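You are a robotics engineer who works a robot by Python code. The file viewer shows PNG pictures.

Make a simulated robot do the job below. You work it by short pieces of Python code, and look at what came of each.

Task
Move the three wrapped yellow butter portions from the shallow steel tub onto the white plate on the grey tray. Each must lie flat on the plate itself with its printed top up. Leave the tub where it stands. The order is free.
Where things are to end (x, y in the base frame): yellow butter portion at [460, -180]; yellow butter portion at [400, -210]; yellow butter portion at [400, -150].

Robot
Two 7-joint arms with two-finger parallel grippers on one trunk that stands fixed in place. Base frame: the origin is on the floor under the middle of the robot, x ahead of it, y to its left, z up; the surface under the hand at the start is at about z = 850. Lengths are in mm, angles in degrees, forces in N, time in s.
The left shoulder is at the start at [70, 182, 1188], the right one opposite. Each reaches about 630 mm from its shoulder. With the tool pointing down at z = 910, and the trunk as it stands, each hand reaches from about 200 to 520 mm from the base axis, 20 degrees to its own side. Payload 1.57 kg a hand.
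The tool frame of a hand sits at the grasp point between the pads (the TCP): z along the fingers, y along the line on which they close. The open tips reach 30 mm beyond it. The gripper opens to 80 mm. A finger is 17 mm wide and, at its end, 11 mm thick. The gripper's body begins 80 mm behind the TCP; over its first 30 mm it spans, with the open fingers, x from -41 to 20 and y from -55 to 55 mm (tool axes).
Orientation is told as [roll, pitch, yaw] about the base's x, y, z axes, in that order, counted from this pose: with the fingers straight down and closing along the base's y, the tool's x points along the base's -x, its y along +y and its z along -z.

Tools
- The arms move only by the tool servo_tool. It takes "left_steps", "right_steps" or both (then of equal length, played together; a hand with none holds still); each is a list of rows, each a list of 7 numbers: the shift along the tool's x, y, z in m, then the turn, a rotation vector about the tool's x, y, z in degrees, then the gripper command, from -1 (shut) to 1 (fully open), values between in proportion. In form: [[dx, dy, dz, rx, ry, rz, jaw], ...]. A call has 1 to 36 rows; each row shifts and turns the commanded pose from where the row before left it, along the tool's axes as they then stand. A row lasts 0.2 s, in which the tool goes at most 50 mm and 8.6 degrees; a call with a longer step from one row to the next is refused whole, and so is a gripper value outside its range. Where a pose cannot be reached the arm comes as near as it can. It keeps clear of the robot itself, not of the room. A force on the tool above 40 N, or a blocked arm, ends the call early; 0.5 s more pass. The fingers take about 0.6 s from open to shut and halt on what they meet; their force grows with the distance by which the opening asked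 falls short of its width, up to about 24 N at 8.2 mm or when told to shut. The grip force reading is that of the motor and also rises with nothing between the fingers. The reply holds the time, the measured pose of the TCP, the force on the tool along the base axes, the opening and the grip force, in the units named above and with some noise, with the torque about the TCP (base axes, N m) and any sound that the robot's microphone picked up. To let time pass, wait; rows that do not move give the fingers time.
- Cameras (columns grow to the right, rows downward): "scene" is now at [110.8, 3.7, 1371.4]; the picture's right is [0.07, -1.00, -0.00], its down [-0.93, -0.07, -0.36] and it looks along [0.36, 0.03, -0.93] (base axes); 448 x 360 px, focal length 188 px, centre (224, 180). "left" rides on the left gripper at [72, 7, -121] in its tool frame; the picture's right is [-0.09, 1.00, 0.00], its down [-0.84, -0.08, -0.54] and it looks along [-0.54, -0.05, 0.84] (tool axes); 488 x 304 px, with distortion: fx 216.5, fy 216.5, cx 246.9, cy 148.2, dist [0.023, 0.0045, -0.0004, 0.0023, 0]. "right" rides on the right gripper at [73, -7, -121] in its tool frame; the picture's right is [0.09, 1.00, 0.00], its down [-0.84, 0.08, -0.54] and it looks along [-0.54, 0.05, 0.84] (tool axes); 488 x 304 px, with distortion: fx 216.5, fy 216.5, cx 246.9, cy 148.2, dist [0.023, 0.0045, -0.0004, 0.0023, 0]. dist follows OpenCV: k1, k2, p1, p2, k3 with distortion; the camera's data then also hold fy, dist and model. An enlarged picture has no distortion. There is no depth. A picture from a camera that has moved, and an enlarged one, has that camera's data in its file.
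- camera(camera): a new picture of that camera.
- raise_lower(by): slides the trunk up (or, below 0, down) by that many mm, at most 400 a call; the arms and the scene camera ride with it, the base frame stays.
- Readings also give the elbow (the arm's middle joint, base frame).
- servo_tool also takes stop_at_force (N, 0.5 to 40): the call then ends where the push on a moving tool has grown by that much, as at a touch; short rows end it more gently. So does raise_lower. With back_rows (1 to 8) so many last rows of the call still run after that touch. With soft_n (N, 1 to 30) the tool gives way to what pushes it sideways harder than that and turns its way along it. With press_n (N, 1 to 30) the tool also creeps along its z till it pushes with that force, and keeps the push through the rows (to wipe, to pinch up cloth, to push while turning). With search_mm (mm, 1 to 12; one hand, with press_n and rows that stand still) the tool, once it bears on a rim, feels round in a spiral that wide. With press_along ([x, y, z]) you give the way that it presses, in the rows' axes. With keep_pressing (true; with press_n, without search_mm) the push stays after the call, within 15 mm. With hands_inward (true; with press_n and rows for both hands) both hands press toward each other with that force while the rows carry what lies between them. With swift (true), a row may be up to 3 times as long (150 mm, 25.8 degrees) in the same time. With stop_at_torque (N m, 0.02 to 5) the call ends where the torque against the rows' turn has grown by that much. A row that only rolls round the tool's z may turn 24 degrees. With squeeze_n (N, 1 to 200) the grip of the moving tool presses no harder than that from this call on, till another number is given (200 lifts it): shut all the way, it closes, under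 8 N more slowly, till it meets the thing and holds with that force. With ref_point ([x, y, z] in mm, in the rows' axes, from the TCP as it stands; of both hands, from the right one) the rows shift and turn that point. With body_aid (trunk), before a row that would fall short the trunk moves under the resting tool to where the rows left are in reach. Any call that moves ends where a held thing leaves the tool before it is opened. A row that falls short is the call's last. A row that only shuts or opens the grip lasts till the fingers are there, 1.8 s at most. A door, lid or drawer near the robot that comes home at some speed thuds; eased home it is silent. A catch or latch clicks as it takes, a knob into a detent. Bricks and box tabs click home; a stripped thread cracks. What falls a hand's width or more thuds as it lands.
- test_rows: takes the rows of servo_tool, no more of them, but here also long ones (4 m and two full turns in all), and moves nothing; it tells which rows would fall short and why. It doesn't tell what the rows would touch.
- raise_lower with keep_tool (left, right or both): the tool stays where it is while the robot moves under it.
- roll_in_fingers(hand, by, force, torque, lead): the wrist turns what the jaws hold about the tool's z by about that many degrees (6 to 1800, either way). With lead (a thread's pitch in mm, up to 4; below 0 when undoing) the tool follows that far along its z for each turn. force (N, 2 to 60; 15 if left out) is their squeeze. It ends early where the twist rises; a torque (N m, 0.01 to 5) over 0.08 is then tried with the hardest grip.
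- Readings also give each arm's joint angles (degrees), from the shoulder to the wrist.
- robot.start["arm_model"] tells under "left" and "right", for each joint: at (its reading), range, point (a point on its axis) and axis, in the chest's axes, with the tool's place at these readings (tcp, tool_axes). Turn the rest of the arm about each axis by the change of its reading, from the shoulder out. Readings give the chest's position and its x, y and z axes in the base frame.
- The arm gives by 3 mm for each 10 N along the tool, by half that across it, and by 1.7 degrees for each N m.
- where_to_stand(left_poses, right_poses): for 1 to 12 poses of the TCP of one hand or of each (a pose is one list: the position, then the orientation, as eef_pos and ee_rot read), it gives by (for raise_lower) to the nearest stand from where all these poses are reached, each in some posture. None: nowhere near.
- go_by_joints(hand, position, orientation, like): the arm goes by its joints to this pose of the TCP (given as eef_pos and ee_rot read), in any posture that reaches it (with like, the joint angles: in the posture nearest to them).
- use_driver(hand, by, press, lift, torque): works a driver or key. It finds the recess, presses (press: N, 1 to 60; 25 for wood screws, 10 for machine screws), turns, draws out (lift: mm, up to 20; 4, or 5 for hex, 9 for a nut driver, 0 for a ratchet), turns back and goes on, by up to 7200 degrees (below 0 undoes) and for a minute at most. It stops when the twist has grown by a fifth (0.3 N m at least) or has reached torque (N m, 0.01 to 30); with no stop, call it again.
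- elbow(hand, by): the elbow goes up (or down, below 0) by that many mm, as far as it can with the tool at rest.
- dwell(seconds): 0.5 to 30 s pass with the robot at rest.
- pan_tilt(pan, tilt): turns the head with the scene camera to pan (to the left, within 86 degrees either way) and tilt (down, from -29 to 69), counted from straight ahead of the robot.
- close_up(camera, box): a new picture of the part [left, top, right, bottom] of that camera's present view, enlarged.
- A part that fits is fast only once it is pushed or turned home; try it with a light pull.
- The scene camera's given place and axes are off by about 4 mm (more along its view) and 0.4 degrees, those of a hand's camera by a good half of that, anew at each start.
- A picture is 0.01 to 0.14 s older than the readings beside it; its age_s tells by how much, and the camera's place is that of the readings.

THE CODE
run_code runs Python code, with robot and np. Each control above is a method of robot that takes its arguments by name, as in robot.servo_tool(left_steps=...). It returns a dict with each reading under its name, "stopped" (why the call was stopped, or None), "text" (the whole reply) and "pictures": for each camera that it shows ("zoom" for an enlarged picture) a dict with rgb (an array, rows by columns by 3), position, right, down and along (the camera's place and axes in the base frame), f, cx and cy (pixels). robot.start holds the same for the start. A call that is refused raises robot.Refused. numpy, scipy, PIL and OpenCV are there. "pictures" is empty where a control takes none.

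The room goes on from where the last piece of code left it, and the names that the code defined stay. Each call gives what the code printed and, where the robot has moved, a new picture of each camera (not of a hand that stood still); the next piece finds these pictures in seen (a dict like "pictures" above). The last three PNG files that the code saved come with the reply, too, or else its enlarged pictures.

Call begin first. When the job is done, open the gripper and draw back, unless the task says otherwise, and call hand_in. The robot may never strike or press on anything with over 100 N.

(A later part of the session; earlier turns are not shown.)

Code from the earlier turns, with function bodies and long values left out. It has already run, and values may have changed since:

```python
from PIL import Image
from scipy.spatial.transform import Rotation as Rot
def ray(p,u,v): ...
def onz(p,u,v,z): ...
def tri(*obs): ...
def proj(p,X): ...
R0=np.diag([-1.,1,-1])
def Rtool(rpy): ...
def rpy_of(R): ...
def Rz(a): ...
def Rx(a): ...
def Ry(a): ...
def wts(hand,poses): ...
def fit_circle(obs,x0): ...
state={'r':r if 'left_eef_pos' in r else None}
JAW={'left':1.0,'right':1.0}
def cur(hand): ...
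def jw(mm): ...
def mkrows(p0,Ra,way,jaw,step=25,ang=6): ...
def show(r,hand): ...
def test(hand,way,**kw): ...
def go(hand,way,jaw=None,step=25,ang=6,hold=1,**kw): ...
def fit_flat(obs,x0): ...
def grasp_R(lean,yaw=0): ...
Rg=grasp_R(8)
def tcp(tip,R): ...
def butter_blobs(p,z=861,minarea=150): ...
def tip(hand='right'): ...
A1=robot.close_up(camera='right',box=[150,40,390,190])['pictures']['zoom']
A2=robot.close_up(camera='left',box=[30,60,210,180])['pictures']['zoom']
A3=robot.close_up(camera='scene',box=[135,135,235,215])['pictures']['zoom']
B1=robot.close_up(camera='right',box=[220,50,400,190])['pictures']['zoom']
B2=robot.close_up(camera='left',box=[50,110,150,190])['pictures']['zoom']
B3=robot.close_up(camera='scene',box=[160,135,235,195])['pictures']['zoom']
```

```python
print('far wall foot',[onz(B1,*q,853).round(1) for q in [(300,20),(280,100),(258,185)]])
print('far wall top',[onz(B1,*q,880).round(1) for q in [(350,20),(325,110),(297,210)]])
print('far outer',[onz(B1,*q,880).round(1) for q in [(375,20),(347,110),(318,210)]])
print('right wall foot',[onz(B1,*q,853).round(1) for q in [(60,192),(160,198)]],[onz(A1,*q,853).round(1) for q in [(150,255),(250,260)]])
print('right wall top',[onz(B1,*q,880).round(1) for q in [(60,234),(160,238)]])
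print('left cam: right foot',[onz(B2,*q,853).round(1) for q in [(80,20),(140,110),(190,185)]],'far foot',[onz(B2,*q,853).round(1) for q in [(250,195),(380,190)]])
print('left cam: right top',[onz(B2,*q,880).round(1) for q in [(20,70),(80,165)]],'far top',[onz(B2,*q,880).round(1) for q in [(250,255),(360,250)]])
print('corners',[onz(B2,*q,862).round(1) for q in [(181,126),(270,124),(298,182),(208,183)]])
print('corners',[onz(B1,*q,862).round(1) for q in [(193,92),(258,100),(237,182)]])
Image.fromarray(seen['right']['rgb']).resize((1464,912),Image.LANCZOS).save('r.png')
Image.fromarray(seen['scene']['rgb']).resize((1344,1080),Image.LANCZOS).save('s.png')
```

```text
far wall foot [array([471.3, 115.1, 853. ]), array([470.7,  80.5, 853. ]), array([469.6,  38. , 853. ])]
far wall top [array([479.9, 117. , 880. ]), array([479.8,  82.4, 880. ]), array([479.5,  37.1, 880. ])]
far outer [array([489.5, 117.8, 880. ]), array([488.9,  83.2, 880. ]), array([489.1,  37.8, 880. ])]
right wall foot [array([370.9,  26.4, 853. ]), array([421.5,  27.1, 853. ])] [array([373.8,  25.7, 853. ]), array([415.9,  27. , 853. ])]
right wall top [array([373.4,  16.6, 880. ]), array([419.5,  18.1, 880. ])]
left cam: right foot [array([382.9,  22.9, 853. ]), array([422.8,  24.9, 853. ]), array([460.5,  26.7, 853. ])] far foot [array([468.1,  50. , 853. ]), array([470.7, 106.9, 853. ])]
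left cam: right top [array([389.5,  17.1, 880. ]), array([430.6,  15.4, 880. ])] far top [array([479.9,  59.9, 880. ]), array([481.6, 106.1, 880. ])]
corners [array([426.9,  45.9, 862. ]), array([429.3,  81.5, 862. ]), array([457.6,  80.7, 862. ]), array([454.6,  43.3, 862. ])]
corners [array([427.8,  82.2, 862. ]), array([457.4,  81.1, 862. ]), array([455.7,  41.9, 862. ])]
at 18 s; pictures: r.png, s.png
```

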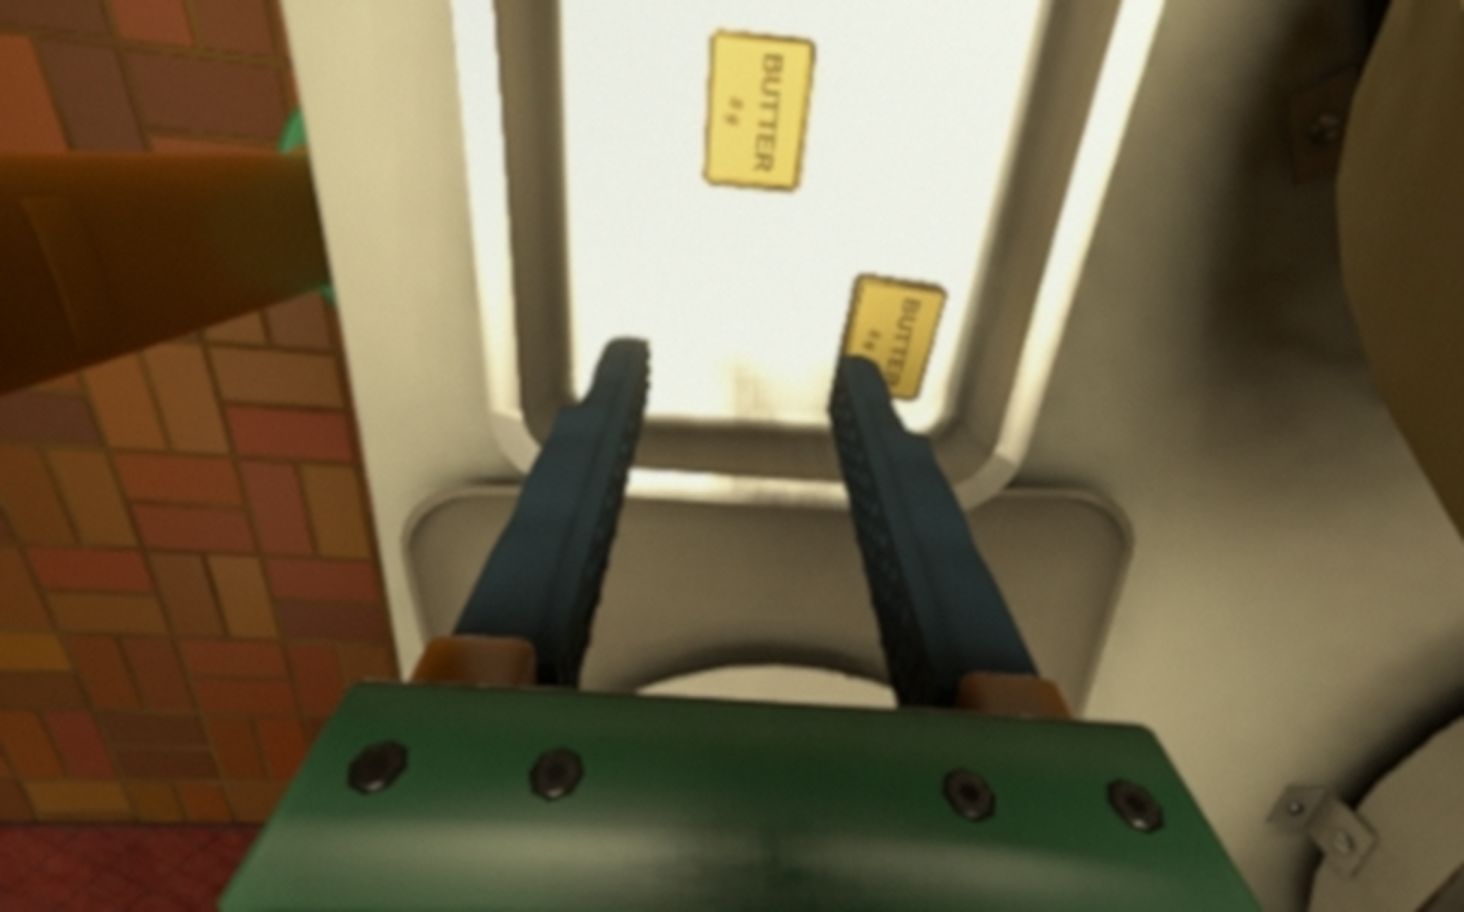

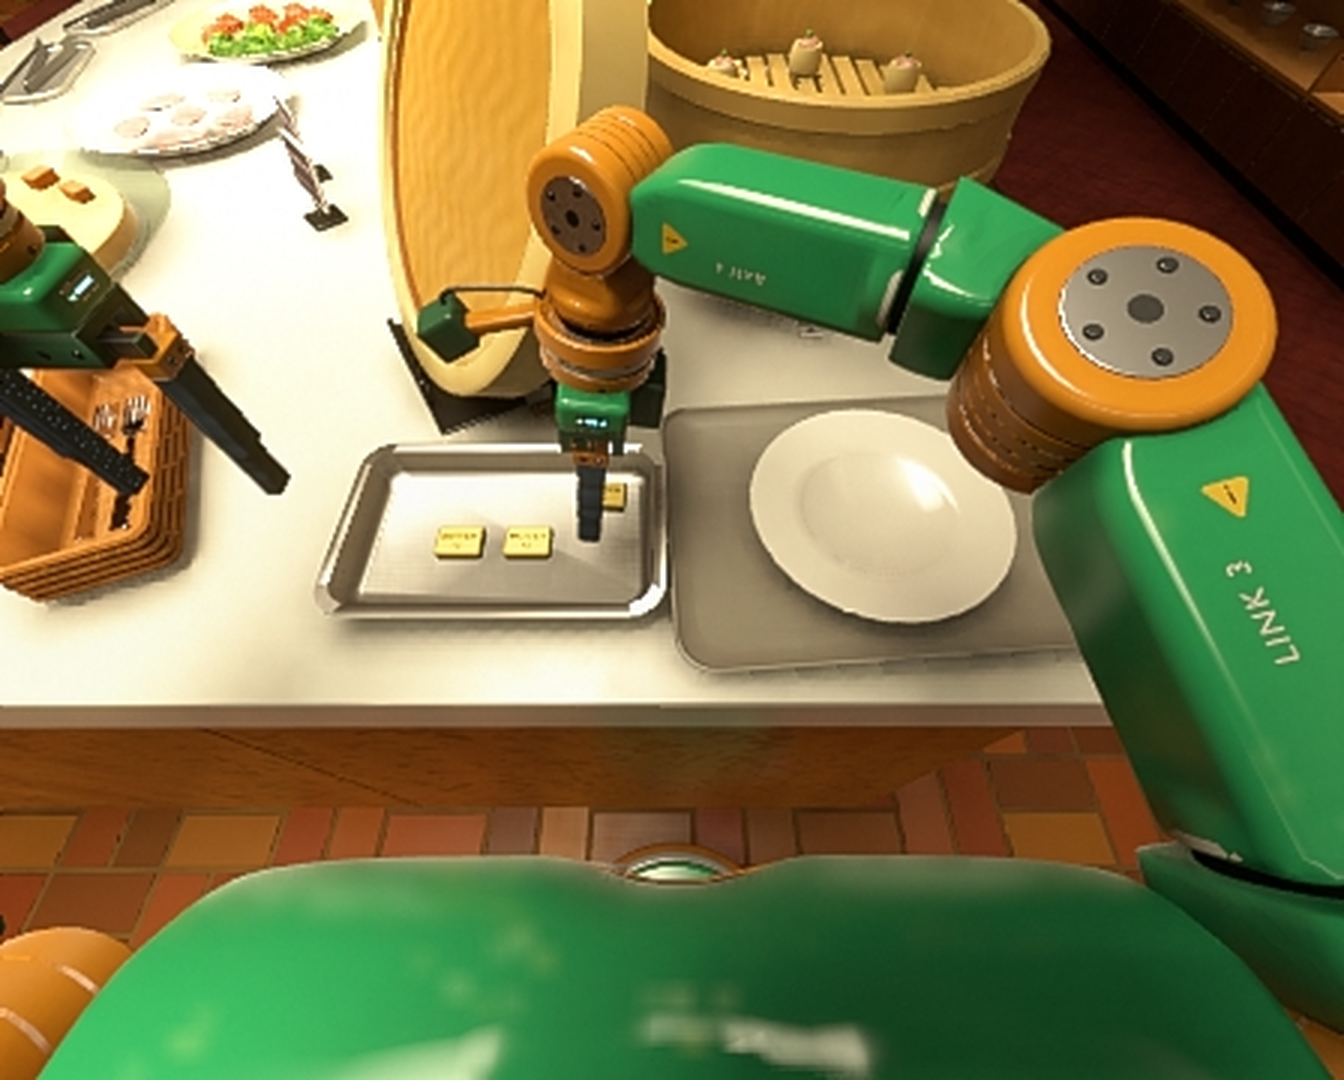

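```python
CMD={}
def sync(hand):
    r=robot.dwell(seconds=0.5);p0,Ra=cur(hand);state['r']=r;p1,Rb=cur(hand)
    CMD[hand]=((p0+p1)/2,Rot.from_matrix([Ra,Rb]).mean().as_matrix())
def go(hand,way,jaw=None,step=25,ang=6,hold=1,**kw):
    if jaw is not None: JAW[hand]=jaw
    p,R=CMD[hand];rows=mkrows(p,R,way,JAW[hand],step,ang)+[[0,0,0,0,0,0,JAW[hand]]]*hold
    t=robot.test_rows(**{hand+'_steps':rows})['text']
    if 'every row is in reach' not in t: raise RuntimeError(t)
    r=robot.servo_tool(**{hand+'_steps':rows},**kw);state['r']=r;show(r,hand)
    if r['stopped']: CMD[hand]=cur(hand)
    elif way: CMD[hand]=(np.array(way[-1][0],float),way[-1][1])
    print('  tip',tip(hand),'err',(cur(hand)[0]-CMD[hand][0]).round(1))
    return r
sync('right')
Rb1=Rz(-3.5)@Ry(-20)@R0
go('right',[(tcp((400,55,925),Rz(-45)@Ry(-10)@R0),Rz(-45)@Ry(-10)@R0),(tcp((425,62,915),Rb1),Rb1)],jaw=jw(46),step=20,ang=6)
go('right',[(tcp((438,62.5,892),Rb1),Rb1)],step=10,hold=2)
C1=robot.close_up(camera='right',box=[160,50,340,162])['pictures']['zoom']
print(butter_blobs(C1))
```

```text
t 22.3 stopped None pos [413.6, 63.1, 942.5] rot [0.0, -20.2, -3.2] F [-0.2, -0.2, -0.7] w 45.9 gf 0.0 
  q [110.2, -9.3, -102.3, 70.5, -86.1, 79.3, -97.5] elbow [269.9, -125.6, 1153.2] chest [3.1, 2.2, 1088.3]
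   ["right joints allow a turn about the tool's z of: [270.0, -70.0]"]
  tip [423.9  62.5 914.3] err [-1.2  0.5 -0.7]
t 23.4 stopped None pos [427.5, 63.7, 920.0] rot [0.0, -20.2, -3.3] F [-0.5, -0.1, -0.3] w 45.9 gf 0.0 
  q [106.3, -10.8, -104.7, 66.0, -88.2, 76.6, -99.7] elbow [276.5, -119.7, 1143.3] chest [3.1, 1.9, 1087.2]
   ["right joints allow a turn about the tool's z of: [270.0, -70.0]"]
  tip [437.8  63.1 891.8] err [-0.3  0.6 -0.2]
[array([446.7,  66.6,  39. ,  29. ,  86.8]), array([401.9, 120.5,  15.7,  19. ,   2.6])]
at 23 s; pictures: scene, right, 165_zoom.png
```

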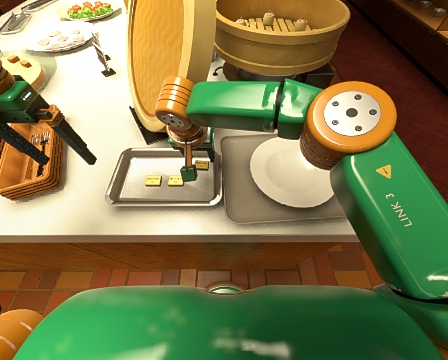

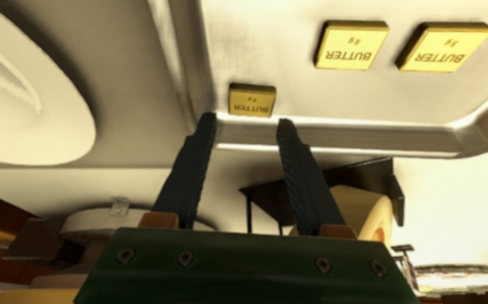

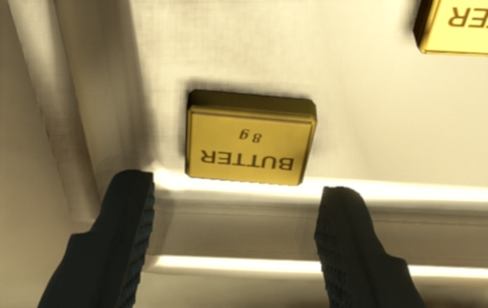

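```python
p,R=cur('right')
for s in (-1,1): print('tip proj',proj(C1,p+30*R[:,2]+s*23*R[:,1]+7*R[:,0]))
print(tri((C1,315,118),(B1,193,94),(B2,270,124)))
print(tri((C1,302,184),(B1,258,100),(B2,298,182)))
print(tri((C1,186,175),(B1,237,182),(B2,208,183)))
print(tri((C1,189,107),(B2,181,126)))
print([onz(C1,*q,864).round(1) for q in [(189,107),(315,118),(302,184),(186,175)]])
print('foot',[onz(C1,*q,854).round(1) for q in [(130,10),(150,150)]],'top',[onz(C1,*q,881).round(1) for q in [(50,10),(98,200)]])
```

```text
tip proj [155.37716597 168.0442275 ]
tip proj [321.42033065 182.17080897]
(array([427.2,  84.1, 867.2]), [1.3, 1.9, 1.3])
(array([455.4,  83.5, 866.8]), [1.1, 1.6, 0.9])
(array([454. ,  45. , 865.6]), [1.3, 1.7, 1.6])
(array([426.3,  48.2, 865.4]), [1.1, 1.1])
[array([428.8,  47.7, 864. ]), array([430.8,  85.6, 864. ]), array([458.6,  85. , 864. ]), array([456.7,  45.7, 864. ])]
foot [array([404.7,  31.5, 854. ]), array([455.3,  32.5, 854. ])] top [array([390.2,  18.7, 881. ]), array([452.6,  19.7, 881. ])]
at 23 s; pictures: none, as the robot has not moved
```

```python
go('right',[(tcp((442.5,66,873),Rb1),Rb1)],jaw=jw(45.9),step=8,hold=2)
C2=robot.close_up(camera='right',box=[160,60,340,172])['pictures']['zoom']
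print(butter_blobs(C2,864))
```

```text
t 24.5 stopped None pos [432.6, 66.7, 902.1] rot [0.0, -20.2, -3.3] F [0.8, -0.5, 0.2] w 45.9 gf 0.0 
  q [103.3, -12.5, -106.5, 63.2, -89.7, 74.6, -100.1] elbow [273.9, -113.9, 1128.8] chest [3.2, 1.8, 1087.2]
   ["right joints allow a turn about the tool's z of: [270.0, -70.0]"]
  tip [442.9  66.1 873.9] err [0.3 0.1 0.9]
[array([447.4,  66.2,  37. ,  26.4,  87. ]), array([401.8, 119. ,  14.4,  16.3,   2.7])]
at 25 s; pictures: scene, right, 169_zoom.png
```

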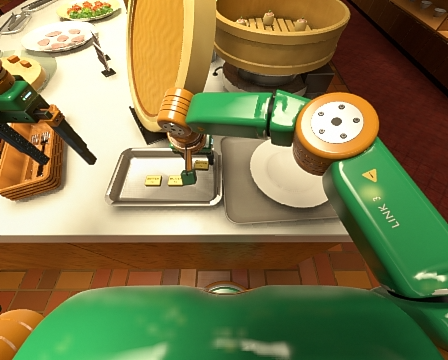

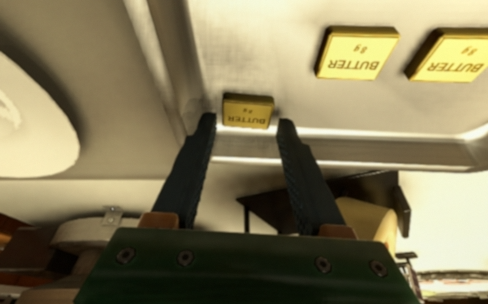

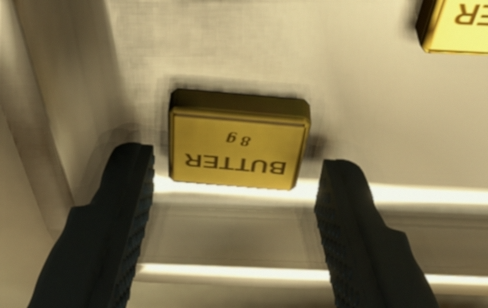

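```python
go('right',[(tcp((443.5,66,853),Rb1),Rb1)],step=1.5,hold=0,stop_at_force=2.0)
C3=robot.close_up(camera='right',box=[160,60,340,172])['pictures']['zoom']
C4=robot.close_up(camera='left',box=[50,110,150,190])['pictures']['zoom']
```

```text
t 27.5 stopped stopped in row 13 (right hand): the force on the tool changed by as much as was asked; the commanded pose now lies on the row's line, as far along as the tool got pos [432.6, 68.0, 884.9] rot [0.0, -20.2, -3.3] F [1.4, 0.8, 0.9] w 46.1 gf 0.0 
  q [100.9, -13.0, -108.1, 62.4, -91.2, 72.7, -99.7] elbow [273.9, -111.6, 1119.2] chest [3.0, 2.0, 1087.2]
   ["right joints allow a turn about the tool's z of: [270.0, -70.0]", "stopped in row 13 (right hand): the force on the tool changed by as much as was asked; the commanded pose now lies on the row's line, as far along as the tool got"]
  tip [442.9  67.4 856.7] err [0. 0. 0.]
at 28 s; pictures: scene, right, 173_zoom.png, 174_zoom.png
```

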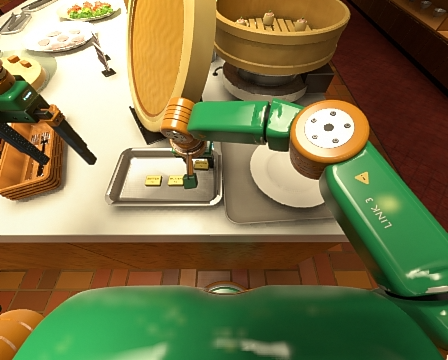

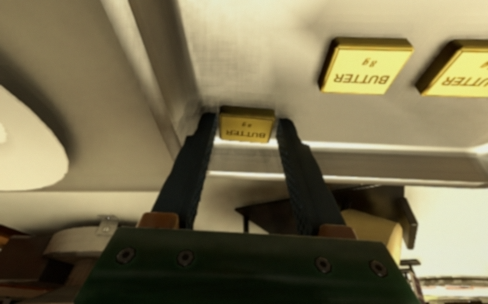

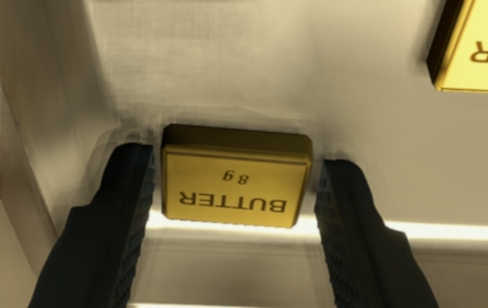

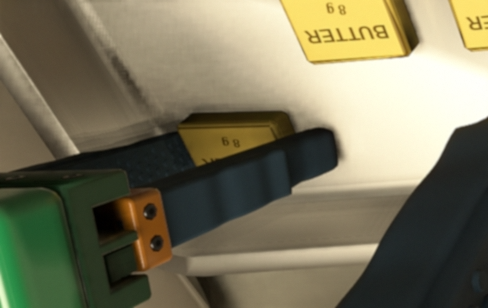

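```python
go('right',[(tcp((443,66.8,858.3),Rb1),Rb1)],step=2,hold=1)
r=go('right',[],jaw=-1,hold=8,squeeze_n=5)
G1=tip();print('grasp tip',G1)
```

```text
t 28.0 stopped None pos [434.2, 64.7, 886.3] rot [0.1, -20.2, -3.3] F [-0.5, -0.4, 0.1] w 46.0 gf 0.1 
  q [101.1, -12.5, -108.0, 63.1, -91.2, 72.7, -99.6] elbow [272.5, -116.9, 1119.6] chest [3.3, 1.7, 1087.2]
   ["right joints allow a turn about the tool's z of: [270.0, -70.0]"]
  tip [444.5  64.2 858.1] err [ 1.4 -2.7 -0.2]
t 30.2 stopped None pos [433.4, 66.1, 885.9] rot [-0.1, -20.1, -3.6] F [-0.1, -0.2, 1.5] w 39.4 gf 5.4 
  q [101.0, -13.1, -108.0, 62.1, -91.0, 73.1, -99.7] elbow [275.3, -114.4, 1122.6] chest [3.1, 1.9, 1087.2]
   ["right joints allow a turn about the tool's z of: [270.0, -70.0]"]
  tip [443.7  65.4 857.7] err [ 0.6 -1.3 -0.6]
grasp tip [443.7  65.4 857.7]
at 30 s; pictures: scene, right
```

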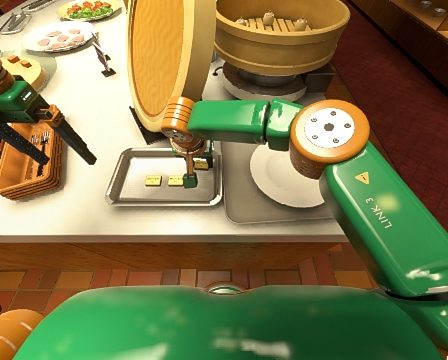

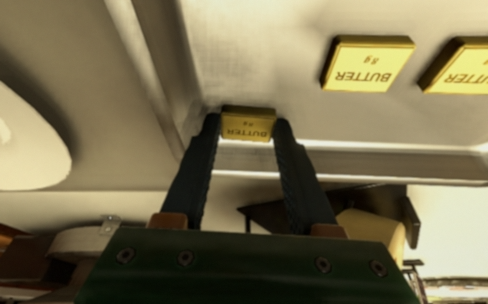

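```python
assert 33<state['r']['right_grip_width']<41
go('right',[(tcp((441,67.5,872),Rb1),Rb1),(tcp((432,67,905),Rb1),Rb1)],step=7,hold=1)
C5=robot.close_up(camera='right',box=[160,60,340,172])['pictures']['zoom']
C6=robot.close_up(camera='left',box=[20,100,160,210])['pictures']['zoom']
```

```text
t 32.0 stopped None pos [421.0, 67.7, 934.2] rot [-0.1, -20.1, -3.6] F [-0.1, 0.7, -1.2] w 39.4 gf 5.8 
  q [108.2, -11.4, -102.9, 66.2, -87.0, 78.9, -99.0] elbow [271.3, -119.9, 1149.5] chest [3.0, 1.8, 1087.2]
   ["right joints allow a turn about the tool's z of: [270.0, -70.0]"]
  tip [431.3  67.  906. ] err [-0.8  0.1  1. ]
at 32 s; pictures: scene, right, 183_zoom.png, 184_zoom.png
```

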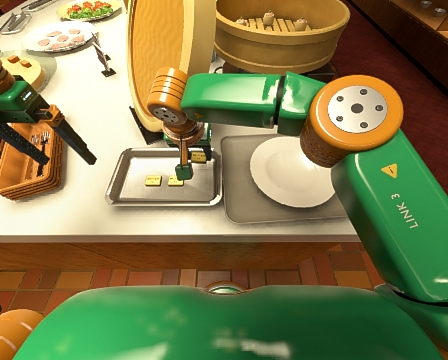

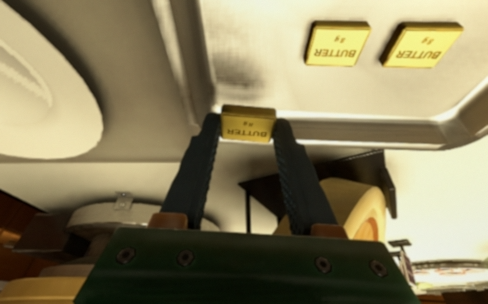

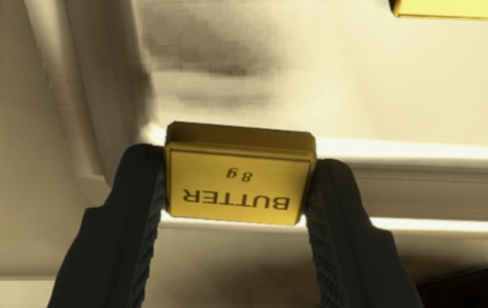

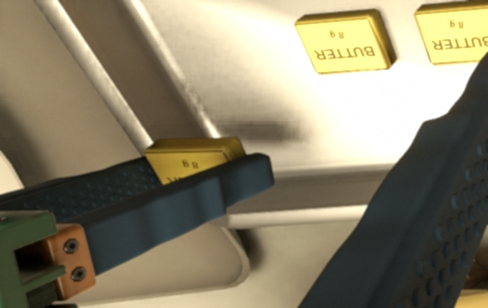

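```python
Rp1=Ry(-20)@R0
go('right',[(tcp((425,20,920),Rb1),Rb1),(tcp((435,-150,920),Rp1),Rp1),(tcp((440,-180,905),Rp1),Rp1)],step=18,hold=2)
D1=robot.close_up(camera='right',box=[110,0,390,175])['pictures']['zoom']
D2=robot.close_up(camera='scene',box=[235,120,355,216])['pictures']['zoom']
```

```text
t 36.1 stopped None pos [428.4, -180.4, 934.4] rot [-0.4, -19.9, -0.1] F [-0.3, 0.6, -0.1] w 39.4 gf 4.9 
  q [113.6, 48.5, -108.8, 106.3, -92.5, 74.1, -122.1] elbow [219.1, -329.5, 1144.3] chest [4.0, 0.3, 1085.9]
   ["right joints allow a turn about the tool's z of: [290.0, -50.0]"]
  tip [ 438.6 -180.6  906.2] err [-1.3 -0.4  1.2]
at 36 s; pictures: scene, right, 188_zoom.png, 189_zoom.png
```

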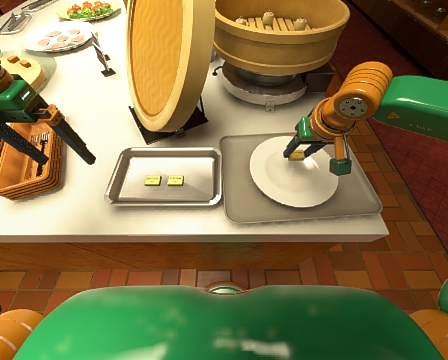

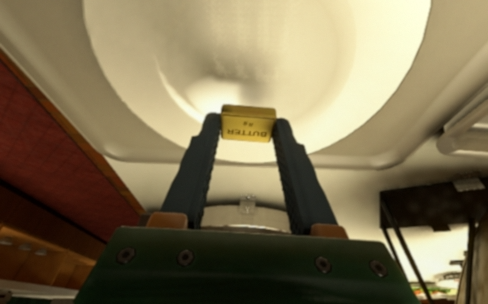

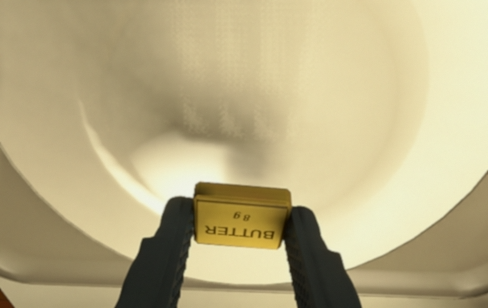

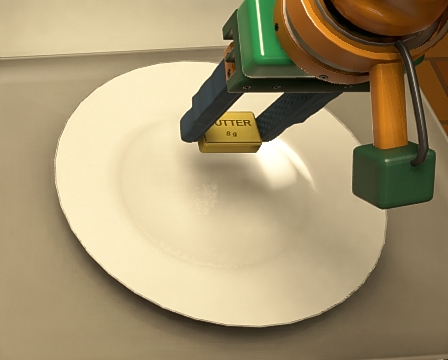

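```python
zt=tip()[2]+7.3
P=np.array([onz(D1,*q,zt) for q in [(195,199),(290,207),(281,249),(195,243)]]);print(P.round(1),P.mean(0)-tip())
print(tri((D1,195,199),(D2,260,139)),tri((D1,290,207),(D2,202,141)))
go('right',[(tcp((458.5,-180,878),Rp1),Rp1)],step=8,hold=2)
go('right',[(tcp((458.5,-180,855),Rp1),Rp1)],step=1.5,hold=0,stop_at_force=2.0)
D3=robot.close_up(camera='right',box=[160,60,340,172])['pictures']['zoom']
D4=robot.close_up(camera='scene',box=[260,130,330,186])['pictures']['zoom']
```

```text
[[ 425.8 -199.4  913.5]
 [ 425.7 -161.5  913.5]
 [ 452.4 -160.5  913.5]
 [ 453.1 -199.6  913.5]] [0.65806818 0.33668432 7.3       ]
(array([ 414.8, -197.8,  922.9]), [1.5, 1.5]) (array([ 418.9, -162.3,  917.2]), [2.4, 2.4])
t 37.6 stopped None pos [448.0, -180.1, 907.5] rot [-0.4, -19.9, 0.0] F [-0.7, 0.5, 0.1] w 39.4 gf 6.0 
  q [108.3, 45.3, -110.0, 100.0, -95.3, 69.6, -124.0] elbow [229.1, -323.6, 1132.4] chest [4.1, 0.3, 1085.9]
   ["right joints allow a turn about the tool's z of: [300.0, -40.0]"]
  tip [ 458.2 -180.3  879.3] err [-0.2 -0.1  1.3]
t 40.1 stopped stopped in row 10 (right hand): the force on the tool changed by as much as was asked; the commanded pose now lies on the row's line, as far along as the tool got pos [448.5, -179.9, 896.8] rot [-0.3, -20.0, 0.0] F [0.4, 0.3, 1.2] w 39.4 gf 5.8 
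  q [106.7, 45.4, -110.6, 100.2, -97.1, 68.0, -123.3] elbow [233.0, -324.2, 1126.5] chest [4.1, 0.3, 1085.9]
   ["right joints allow a turn about the tool's z of: [300.0, -40.0]", "stopped in row 10 (right hand): the force on the tool changed by as much as was asked; the commanded pose now lies on the row's line, as far along as the tool got"]
  tip [ 458.8 -180.1  868.6] err [0. 0. 0.]
at 40 s; pictures: scene, right, 195_zoom.png, 196_zoom.png
```

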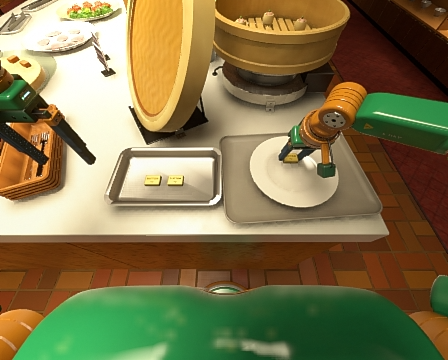

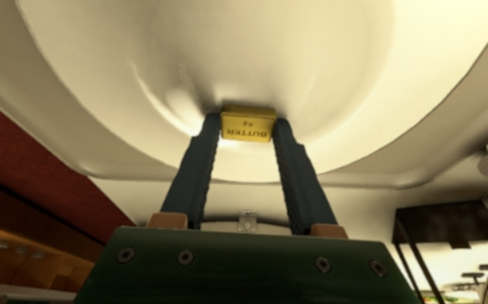

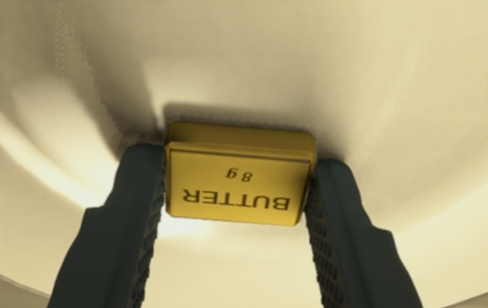

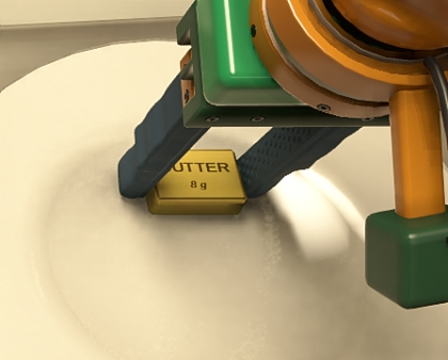

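```python
r=robot.dwell(seconds=1);state['r']=r;show(r,'right');print(r['right_moment'],tip())
p,R=CMD['right']
r=go('right',[(p+[0,0,-0.8],R)],step=1,hold=4);print(r['right_moment'])
```

```text
t 41.1 stopped None pos [448.4, -179.9, 896.8] rot [-0.3, -19.9, -0.1] F [0.6, -0.6, 0.8] w 39.4 gf 5.8 
  q [106.7, 45.4, -110.6, 100.2, -97.1, 68.1, -123.3] elbow [233.0, -324.2, 1126.5] chest [4.0, 0.4, 1085.9]
[-0.02, 0.0, 0.01] [ 458.6 -180.1  868.6]
t 42.2 stopped None pos [448.3, -180.0, 896.8] rot [-0.3, -19.9, -0.1] F [-0.2, -0.9, 0.4] w 39.4 gf 5.9 
  q [106.7, 45.4, -110.6, 100.2, -97.0, 68.1, -123.3] elbow [233.0, -324.2, 1126.5] chest [4.0, 0.3, 1085.9]
   ["right joints allow a turn about the tool's z of: [300.0, -40.0]"]
  tip [ 458.5 -180.2  868.6] err [-0.2 -0.1  0.8]
[0.01, -0.03, 0.04]
at 42 s; pictures: scene
```

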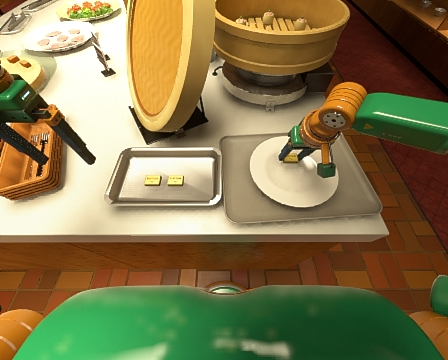

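```python
p,R=CMD['right']
r=go('right',[(p+[0,0,-1.0],R)],step=1,hold=5);print(r['right_moment'])
D3=robot.close_up(camera='right',box=[200,80,300,150])['pictures']['zoom']
D4=robot.close_up(camera='left',box=[0,120,100,200])['pictures']['zoom']
```

```text
t 43.5 stopped None pos [448.2, -180.0, 896.7] rot [-0.3, -20.1, -0.1] F [-0.5, 0.1, 3.9] w 39.4 gf 5.9 
  q [106.5, 45.4, -110.6, 100.1, -97.2, 67.9, -123.3] elbow [234.7, -322.2, 1125.9] chest [1.9, 1.8, 1086.2]
   ["right joints allow a turn about the tool's z of: [300.0, -50.0]"]
  tip [ 458.5 -180.2  868.5] err [-0.3 -0.1  1.7]
[0.03, -0.06, 0.02]
at 44 s; pictures: scene, 204_zoom.png, 205_zoom.png
```

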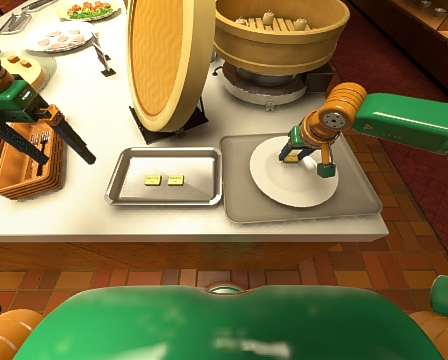

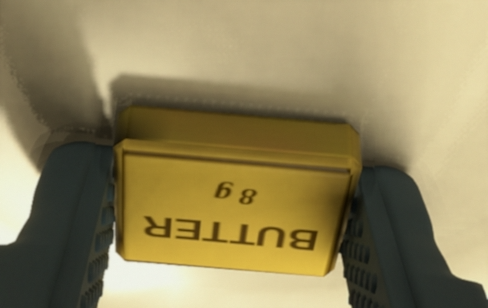

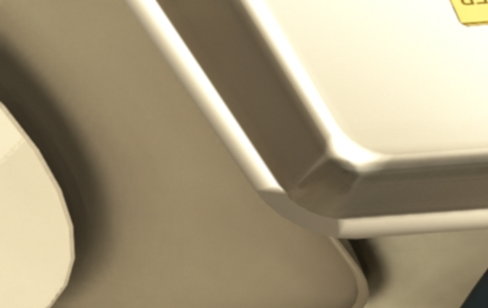

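```python
p,R=CMD['right']
go('right',[(p+[0,0,1.8],R)],step=2,hold=1)
go('right',[],jaw=jw(50),hold=4)
p,R=CMD['right']
go('right',[(p+[-3,0,15],R),(tcp((440,-180,915),Rp1),Rp1)],step=8,hold=2)
D5=robot.close_up(camera='right',box=[160,30,340,142])['pictures']['zoom']
D6=robot.close_up(camera='scene',box=[260,130,330,186])['pictures']['zoom']
print(butter_blobs(D5,876),butter_blobs(D6,876))
```

```text
t 44.0 stopped None pos [447.2, -180.7, 896.5] rot [-0.3, -20.1, 0.0] F [1.7, 0.4, 3.1] w 39.4 gf 5.5 
  q [106.6, 45.6, -110.6, 100.5, -97.3, 68.0, -123.1] elbow [234.7, -322.2, 1125.9] chest [1.9, 0.3, 1085.7]
   ["right joints allow a turn about the tool's z of: [300.0, -50.0]"]
  tip [ 457.5 -180.9  868.3] err [-1.3 -0.8 -0.3]
t 45.2 stopped None pos [447.0, -180.5, 895.0] rot [-0.3, -20.0, 0.0] F [0.1, -0.9, -0.4] w 49.5 gf 0.1 
  q [106.6, 45.5, -110.7, 100.5, -97.4, 68.0, -123.0] elbow [234.7, -322.2, 1125.9] chest [1.9, -0.1, 1085.7]
   ["right joints allow a turn about the tool's z of: [300.0, -50.0]"]
  tip [ 457.3 -180.7  866.8] err [-1.5 -0.6 -1.8]
t 47.2 stopped None pos [429.3, -181.3, 942.6] rot [0.2, -19.9, 0.0] F [-1.3, -0.2, 0.0] w 49.8 gf 0.1 
  q [113.6, 49.0, -106.9, 105.9, -91.7, 75.5, -123.1] elbow [220.5, -333.3, 1145.2] chest [2.1, -0.1, 1085.7]
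   ["right joints allow a turn about the tool's z of: [290.0, -40.0]"]
  tip [ 439.5 -181.2  914.4] err [-0.4 -1.3 -0.6]
[array([ 458.2, -180.6,   28.9,   38.8,    0.6])] [array([ 449.5, -182. ,   41.8,   29.1,   90. ])]
at 47 s; pictures: scene, right, 213_zoom.png, 214_zoom.png
```

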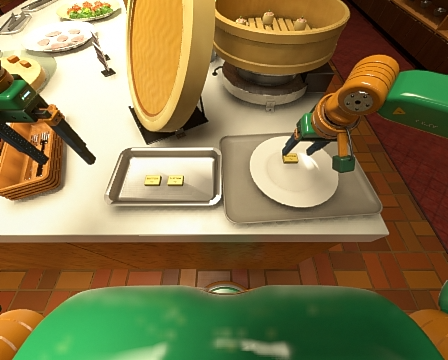

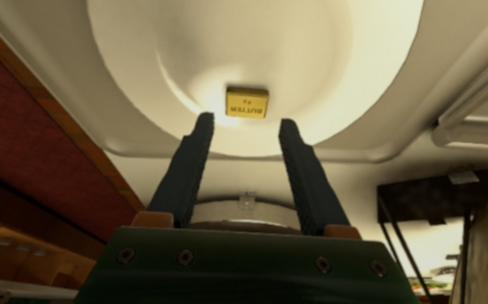

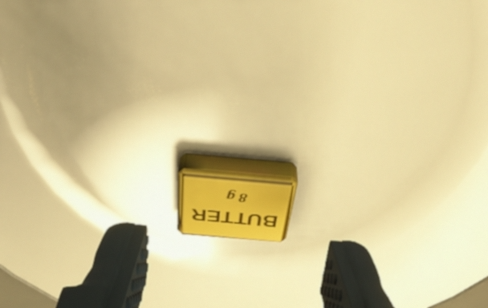

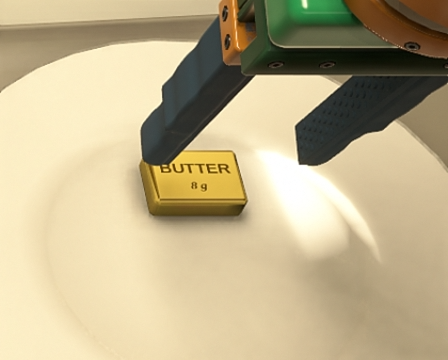

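```python
Rg2=grasp_R(18)
Rm=grasp_R(8,45)
go('right',[(tcp((400,-80,945),Rm),Rm),(tcp((390,60,935),Rg2),Rg2),(tcp((390,120,905),Rg2),Rg2)],jaw=jw(46),step=25,ang=6,hold=2)
E1=robot.close_up(camera='right',box=[130,0,370,150])['pictures']['zoom']
E2=robot.close_up(camera='left',box=[50,60,230,180])['pictures']['zoom']
print(butter_blobs(E1,864),butter_blobs(E2,864))
```

```text
t 51.8 stopped None pos [388.4, 109.5, 933.0] rot [-0.1, 18.0, -90.0] F [-0.2, -0.2, 0.0] w 45.6 gf 0.1 
  q [106.0, -8.3, -103.2, 57.9, -59.9, 69.6, -28.5] elbow [276.3, -128.8, 1140.6] chest [4.2, 2.3, 1087.6]
   ["right joints allow a turn about the tool's z of: [220.0, -140.0]"]
  tip [388.3 118.8 904.5] err [-1.6 -1.2 -0.5]
[array([390.2, 127.2,  38.1,  28.9,  89.6]), array([390. , 186.8,  38.5,  29. ,  89.9])] [array([3.896e+02, 1.301e+02, 2.890e+01, 3.970e+01, 1.000e-01]), array([389.8, 190.2,  39.5,  29.1,  89.7])]
at 52 s; pictures: scene, right, 218_zoom.png, 219_zoom.png
```

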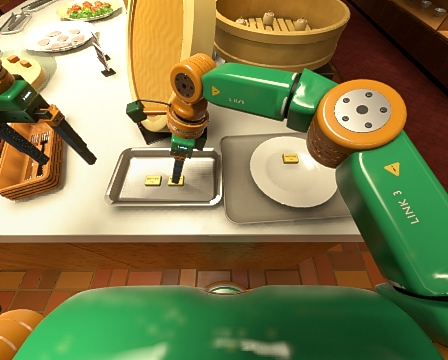

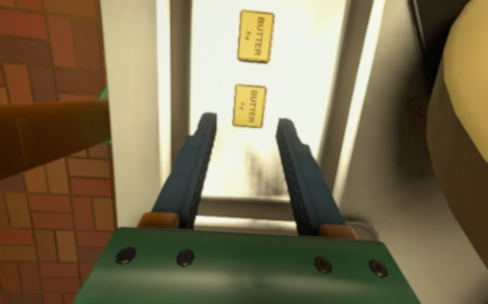

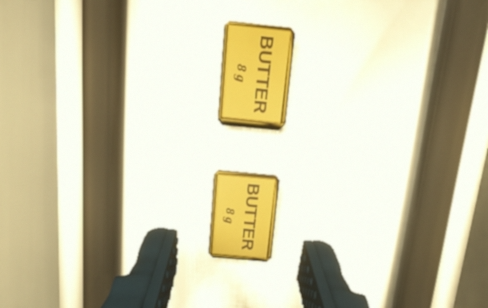

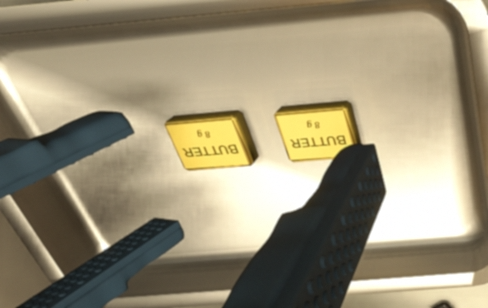

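```python
go('right',[(tcp((390.3,129,872),Rg2),Rg2)],step=8,hold=2)
E1=robot.close_up(camera='right',box=[160,50,340,162])['pictures']['zoom']
print(butter_blobs(E1,864))
```

```text
t 53.7 stopped None pos [391.0, 120.9, 900.4] rot [-0.1, 18.0, -89.8] F [0.0, -0.6, 0.0] w 45.6 gf 0.0 
  q [100.9, -11.9, -105.4, 53.4, -61.9, 66.5, -30.0] elbow [278.4, -116.2, 1120.5] chest [3.3, 2.2, 1087.2]
   ["right joints allow a turn about the tool's z of: [220.0, -140.0]"]
  tip [390.9 130.2 871.9] err [ 0.7  1.2 -0.1]
[array([389.7, 128.1,  37.6,  29.3,  89. ]), array([389.8, 175.5,  29.2,  15.2,   1.2])]
at 54 s; pictures: scene, right, 223_zoom.png
```

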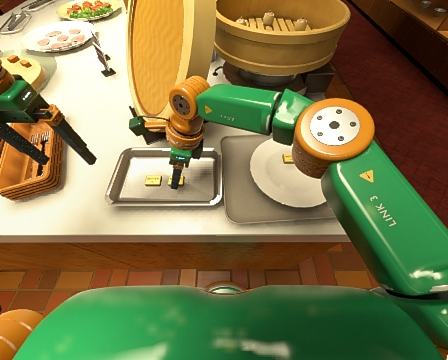

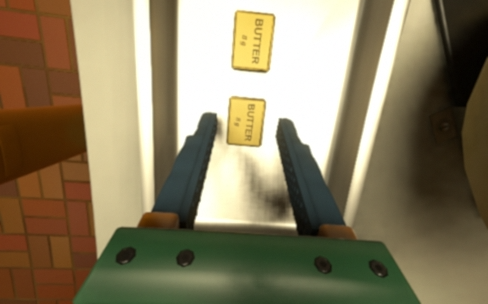

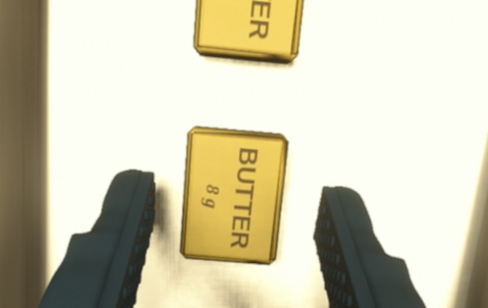

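```python
go('right',[(tcp((389.8,129,858.3),Rg2),Rg2)],step=2,hold=2,stop_at_force=3.0)
E1=robot.close_up(camera='right',box=[160,50,340,162])['pictures']['zoom']
E2=robot.close_up(camera='left',box=[70,80,190,160])['pictures']['zoom']
print(butter_blobs(E1,864))
```

```text
t 55.7 stopped None pos [388.9, 121.8, 887.3] rot [-0.1, 18.0, -89.8] F [-0.3, 0.5, 0.4] w 45.6 gf 0.1 
  q [99.0, -11.7, -106.6, 54.7, -63.2, 64.3, -29.3] elbow [277.3, -118.7, 1113.9] chest [3.3, 2.1, 1087.2]
   ["right joints allow a turn about the tool's z of: [220.0, -140.0]"]
  tip [388.8 131.1 858.8] err [-0.9  2.1  0.5]
[array([390.3, 126.6,  28.6,  38.6,   0.4]), array([390.3, 173.1,  29.1,  13.2,   0.7])]
at 56 s; pictures: scene, right, 227_zoom.png, 228_zoom.png
```

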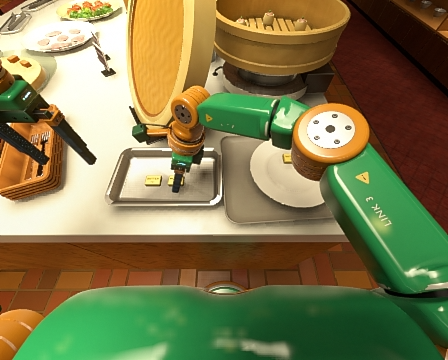

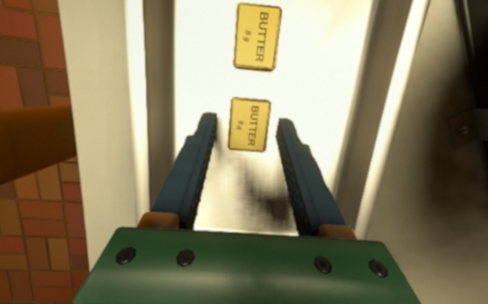

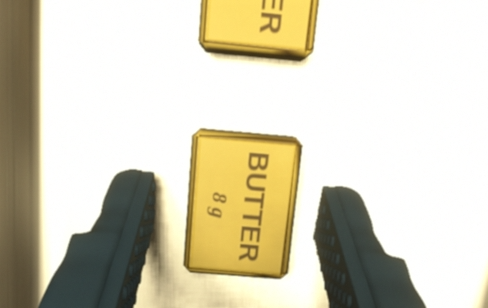

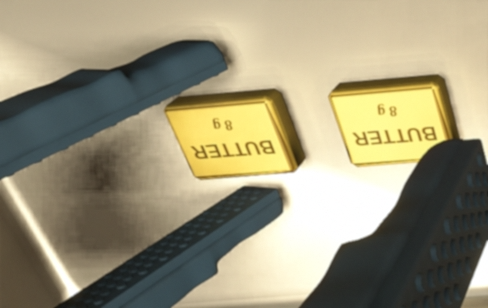

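```python
r=go('right',[],jaw=-1,hold=8,squeeze_n=5)
G2=tip();print('grasp tip',G2)
assert 25<r['right_grip_width']<32
go('right',[(tcp((390,128,872),Rg2),Rg2),(tcp((390,115,910),Rg2),Rg2)],step=7,hold=1)
E3=robot.close_up(camera='right',box=[160,50,340,162])['pictures']['zoom']
E4=robot.close_up(camera='left',box=[30,70,170,170])['pictures']['zoom']
print(butter_blobs(E3,tip()[2]+864-G2[2]),tip())
```

```text
t 58.7 stopped None pos [389.2, 121.7, 887.6] rot [-0.4, 18.2, -89.9] F [-0.3, -0.2, 0.0] w 29.5 gf 4.6 
  q [98.8, -11.7, -106.4, 54.1, -62.9, 64.6, -29.8] elbow [276.4, -120.5, 1113.3] chest [3.3, 2.1, 1087.2]
   ["right joints allow a turn about the tool's z of: [220.0, -140.0]"]
  tip [389.  131.1 859.1] err [-0.6  2.   0.8]
grasp tip [389.  131.1 859.1]
t 60.9 stopped None pos [388.9, 104.9, 937.9] rot [-0.4, 18.2, -89.9] F [-0.7, 0.9, 0.2] w 29.5 gf 4.7 
  q [107.8, -7.5, -104.9, 58.1, -56.7, 69.4, -29.9] elbow [273.9, -135.8, 1146.2] chest [3.6, 2.2, 1086.4]
   ["right joints allow a turn about the tool's z of: [220.0, -140.0]"]
  tip [388.7 114.3 909.4] err [-1.1 -0.8 -0.6]
[array([3.881e+02, 1.125e+02, 2.910e+01, 3.820e+01, 2.000e-01]), array([387.4, 161.6,  22.2,   5.2,   5.4])] [388.7 114.3 909.4]
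at 61 s; pictures: scene, right, 234_zoom.png, 235_zoom.png
```

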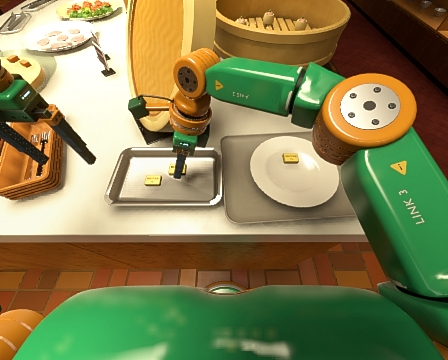

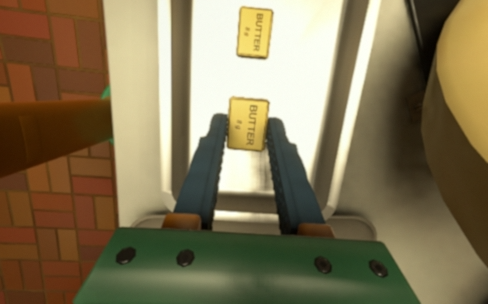

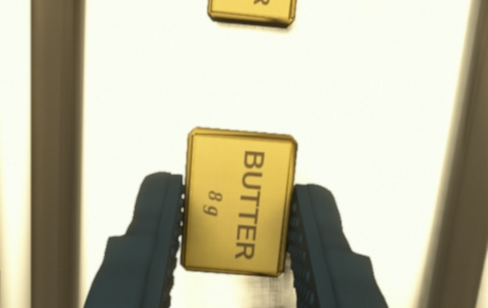

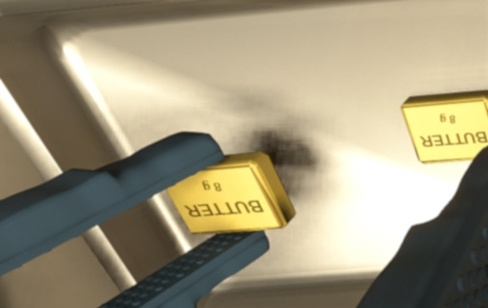

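```python
go('right',[(tcp((392,60,920),Rg2),Rg2),(tcp((400,-190,920),Rg2),Rg2),(tcp((400,-208.5,900),Rg2),Rg2),(tcp((400,-208.5,882),Rg2),Rg2)],step=18,hold=2)
F1=robot.close_up(camera='right',box=[130,30,370,180])['pictures']['zoom']
F2=robot.close_up(camera='scene',box=[250,130,340,202])['pictures']['zoom']
print(butter_blobs(F1,tip()[2]+864-G2[2]),tip())
```

```text
t 66.2 stopped None pos [400.6, -219.6, 908.0] rot [-0.4, 18.2, -89.9] F [0.0, -0.3, 0.4] w 29.5 gf 5.0 
  q [106.4, 55.4, -109.3, 82.3, -63.2, 78.5, -67.5] elbow [207.2, -349.2, 1119.2] chest [2.3, 1.1, 1087.4]
   ["right joints allow a turn about the tool's z of: [250.0, -100.0]"]
  tip [ 400.4 -210.2  879.5] err [ 0.6 -1.8 -2.5]
[array([ 401.2, -211.8,   29.1,   38.4,    0.8]), array([ 451.7, -184.4,   36.5,   27.6,   89.9])] [ 400.4 -210.2  879.5]
at 66 s; pictures: scene, right, 239_zoom.png, 240_zoom.png
```

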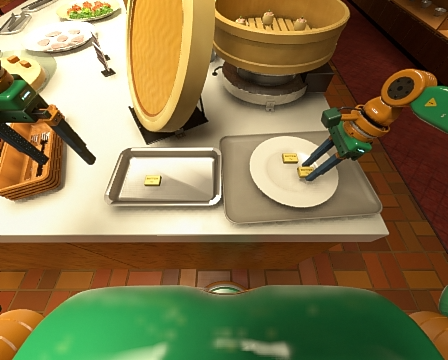

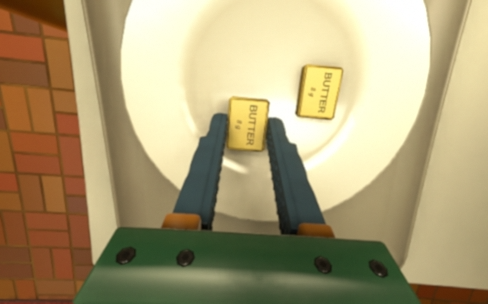

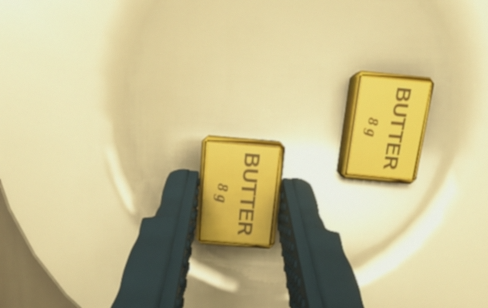

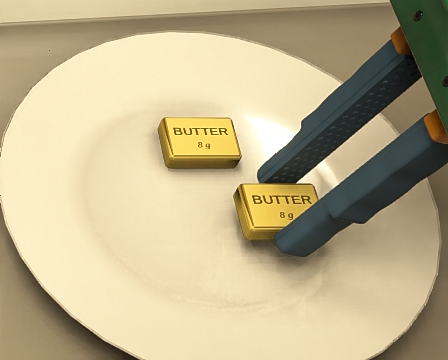

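```python
go('right',[(tcp((400,-207,862),Rg2),Rg2)],step=1.0,hold=0,stop_at_force=2.0)
r=robot.dwell(seconds=0.8);state['r']=r;show(r,'right');print(tip())
F1=robot.close_up(camera='right',box=[160,50,340,162])['pictures']['zoom']
F2=robot.close_up(camera='scene',box=[270,145,330,193])['pictures']['zoom']
```

```text
t 70.0 stopped stopped in row 16 (right hand): the force on the tool changed by as much as was asked; the commanded pose now lies on the row's line, as far along as the tool got pos [400.6, -216.6, 896.9] rot [-0.4, 18.2, -89.9] F [-0.6, 0.4, 0.5] w 29.5 gf 4.2 
  q [104.7, 55.6, -109.5, 83.3, -63.9, 76.4, -67.3] elbow [207.4, -349.1, 1115.4] chest [2.1, 1.1, 1087.4]
   ["right joints allow a turn about the tool's z of: [250.0, -100.0]", "stopped in row 16 (right hand): the force on the tool changed by as much as was asked; the commanded pose now lies on the row's line, as far along as the tool got"]
  tip [ 400.4 -207.2  868.4] err [0. 0. 0.]
t 70.8 stopped None pos [400.6, -216.6, 896.9] rot [-0.4, 18.2, -89.9] F [0.1, 0.4, 0.6] w 29.5 gf 5.1 
  q [104.8, 55.6, -109.5, 83.3, -63.9, 76.4, -67.3] elbow [207.4, -349.1, 1115.4] chest [2.1, 1.1, 1087.4]
[ 400.4 -207.2  868.4]
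at 71 s; pictures: scene, right, 245_zoom.png, 246_zoom.png
```

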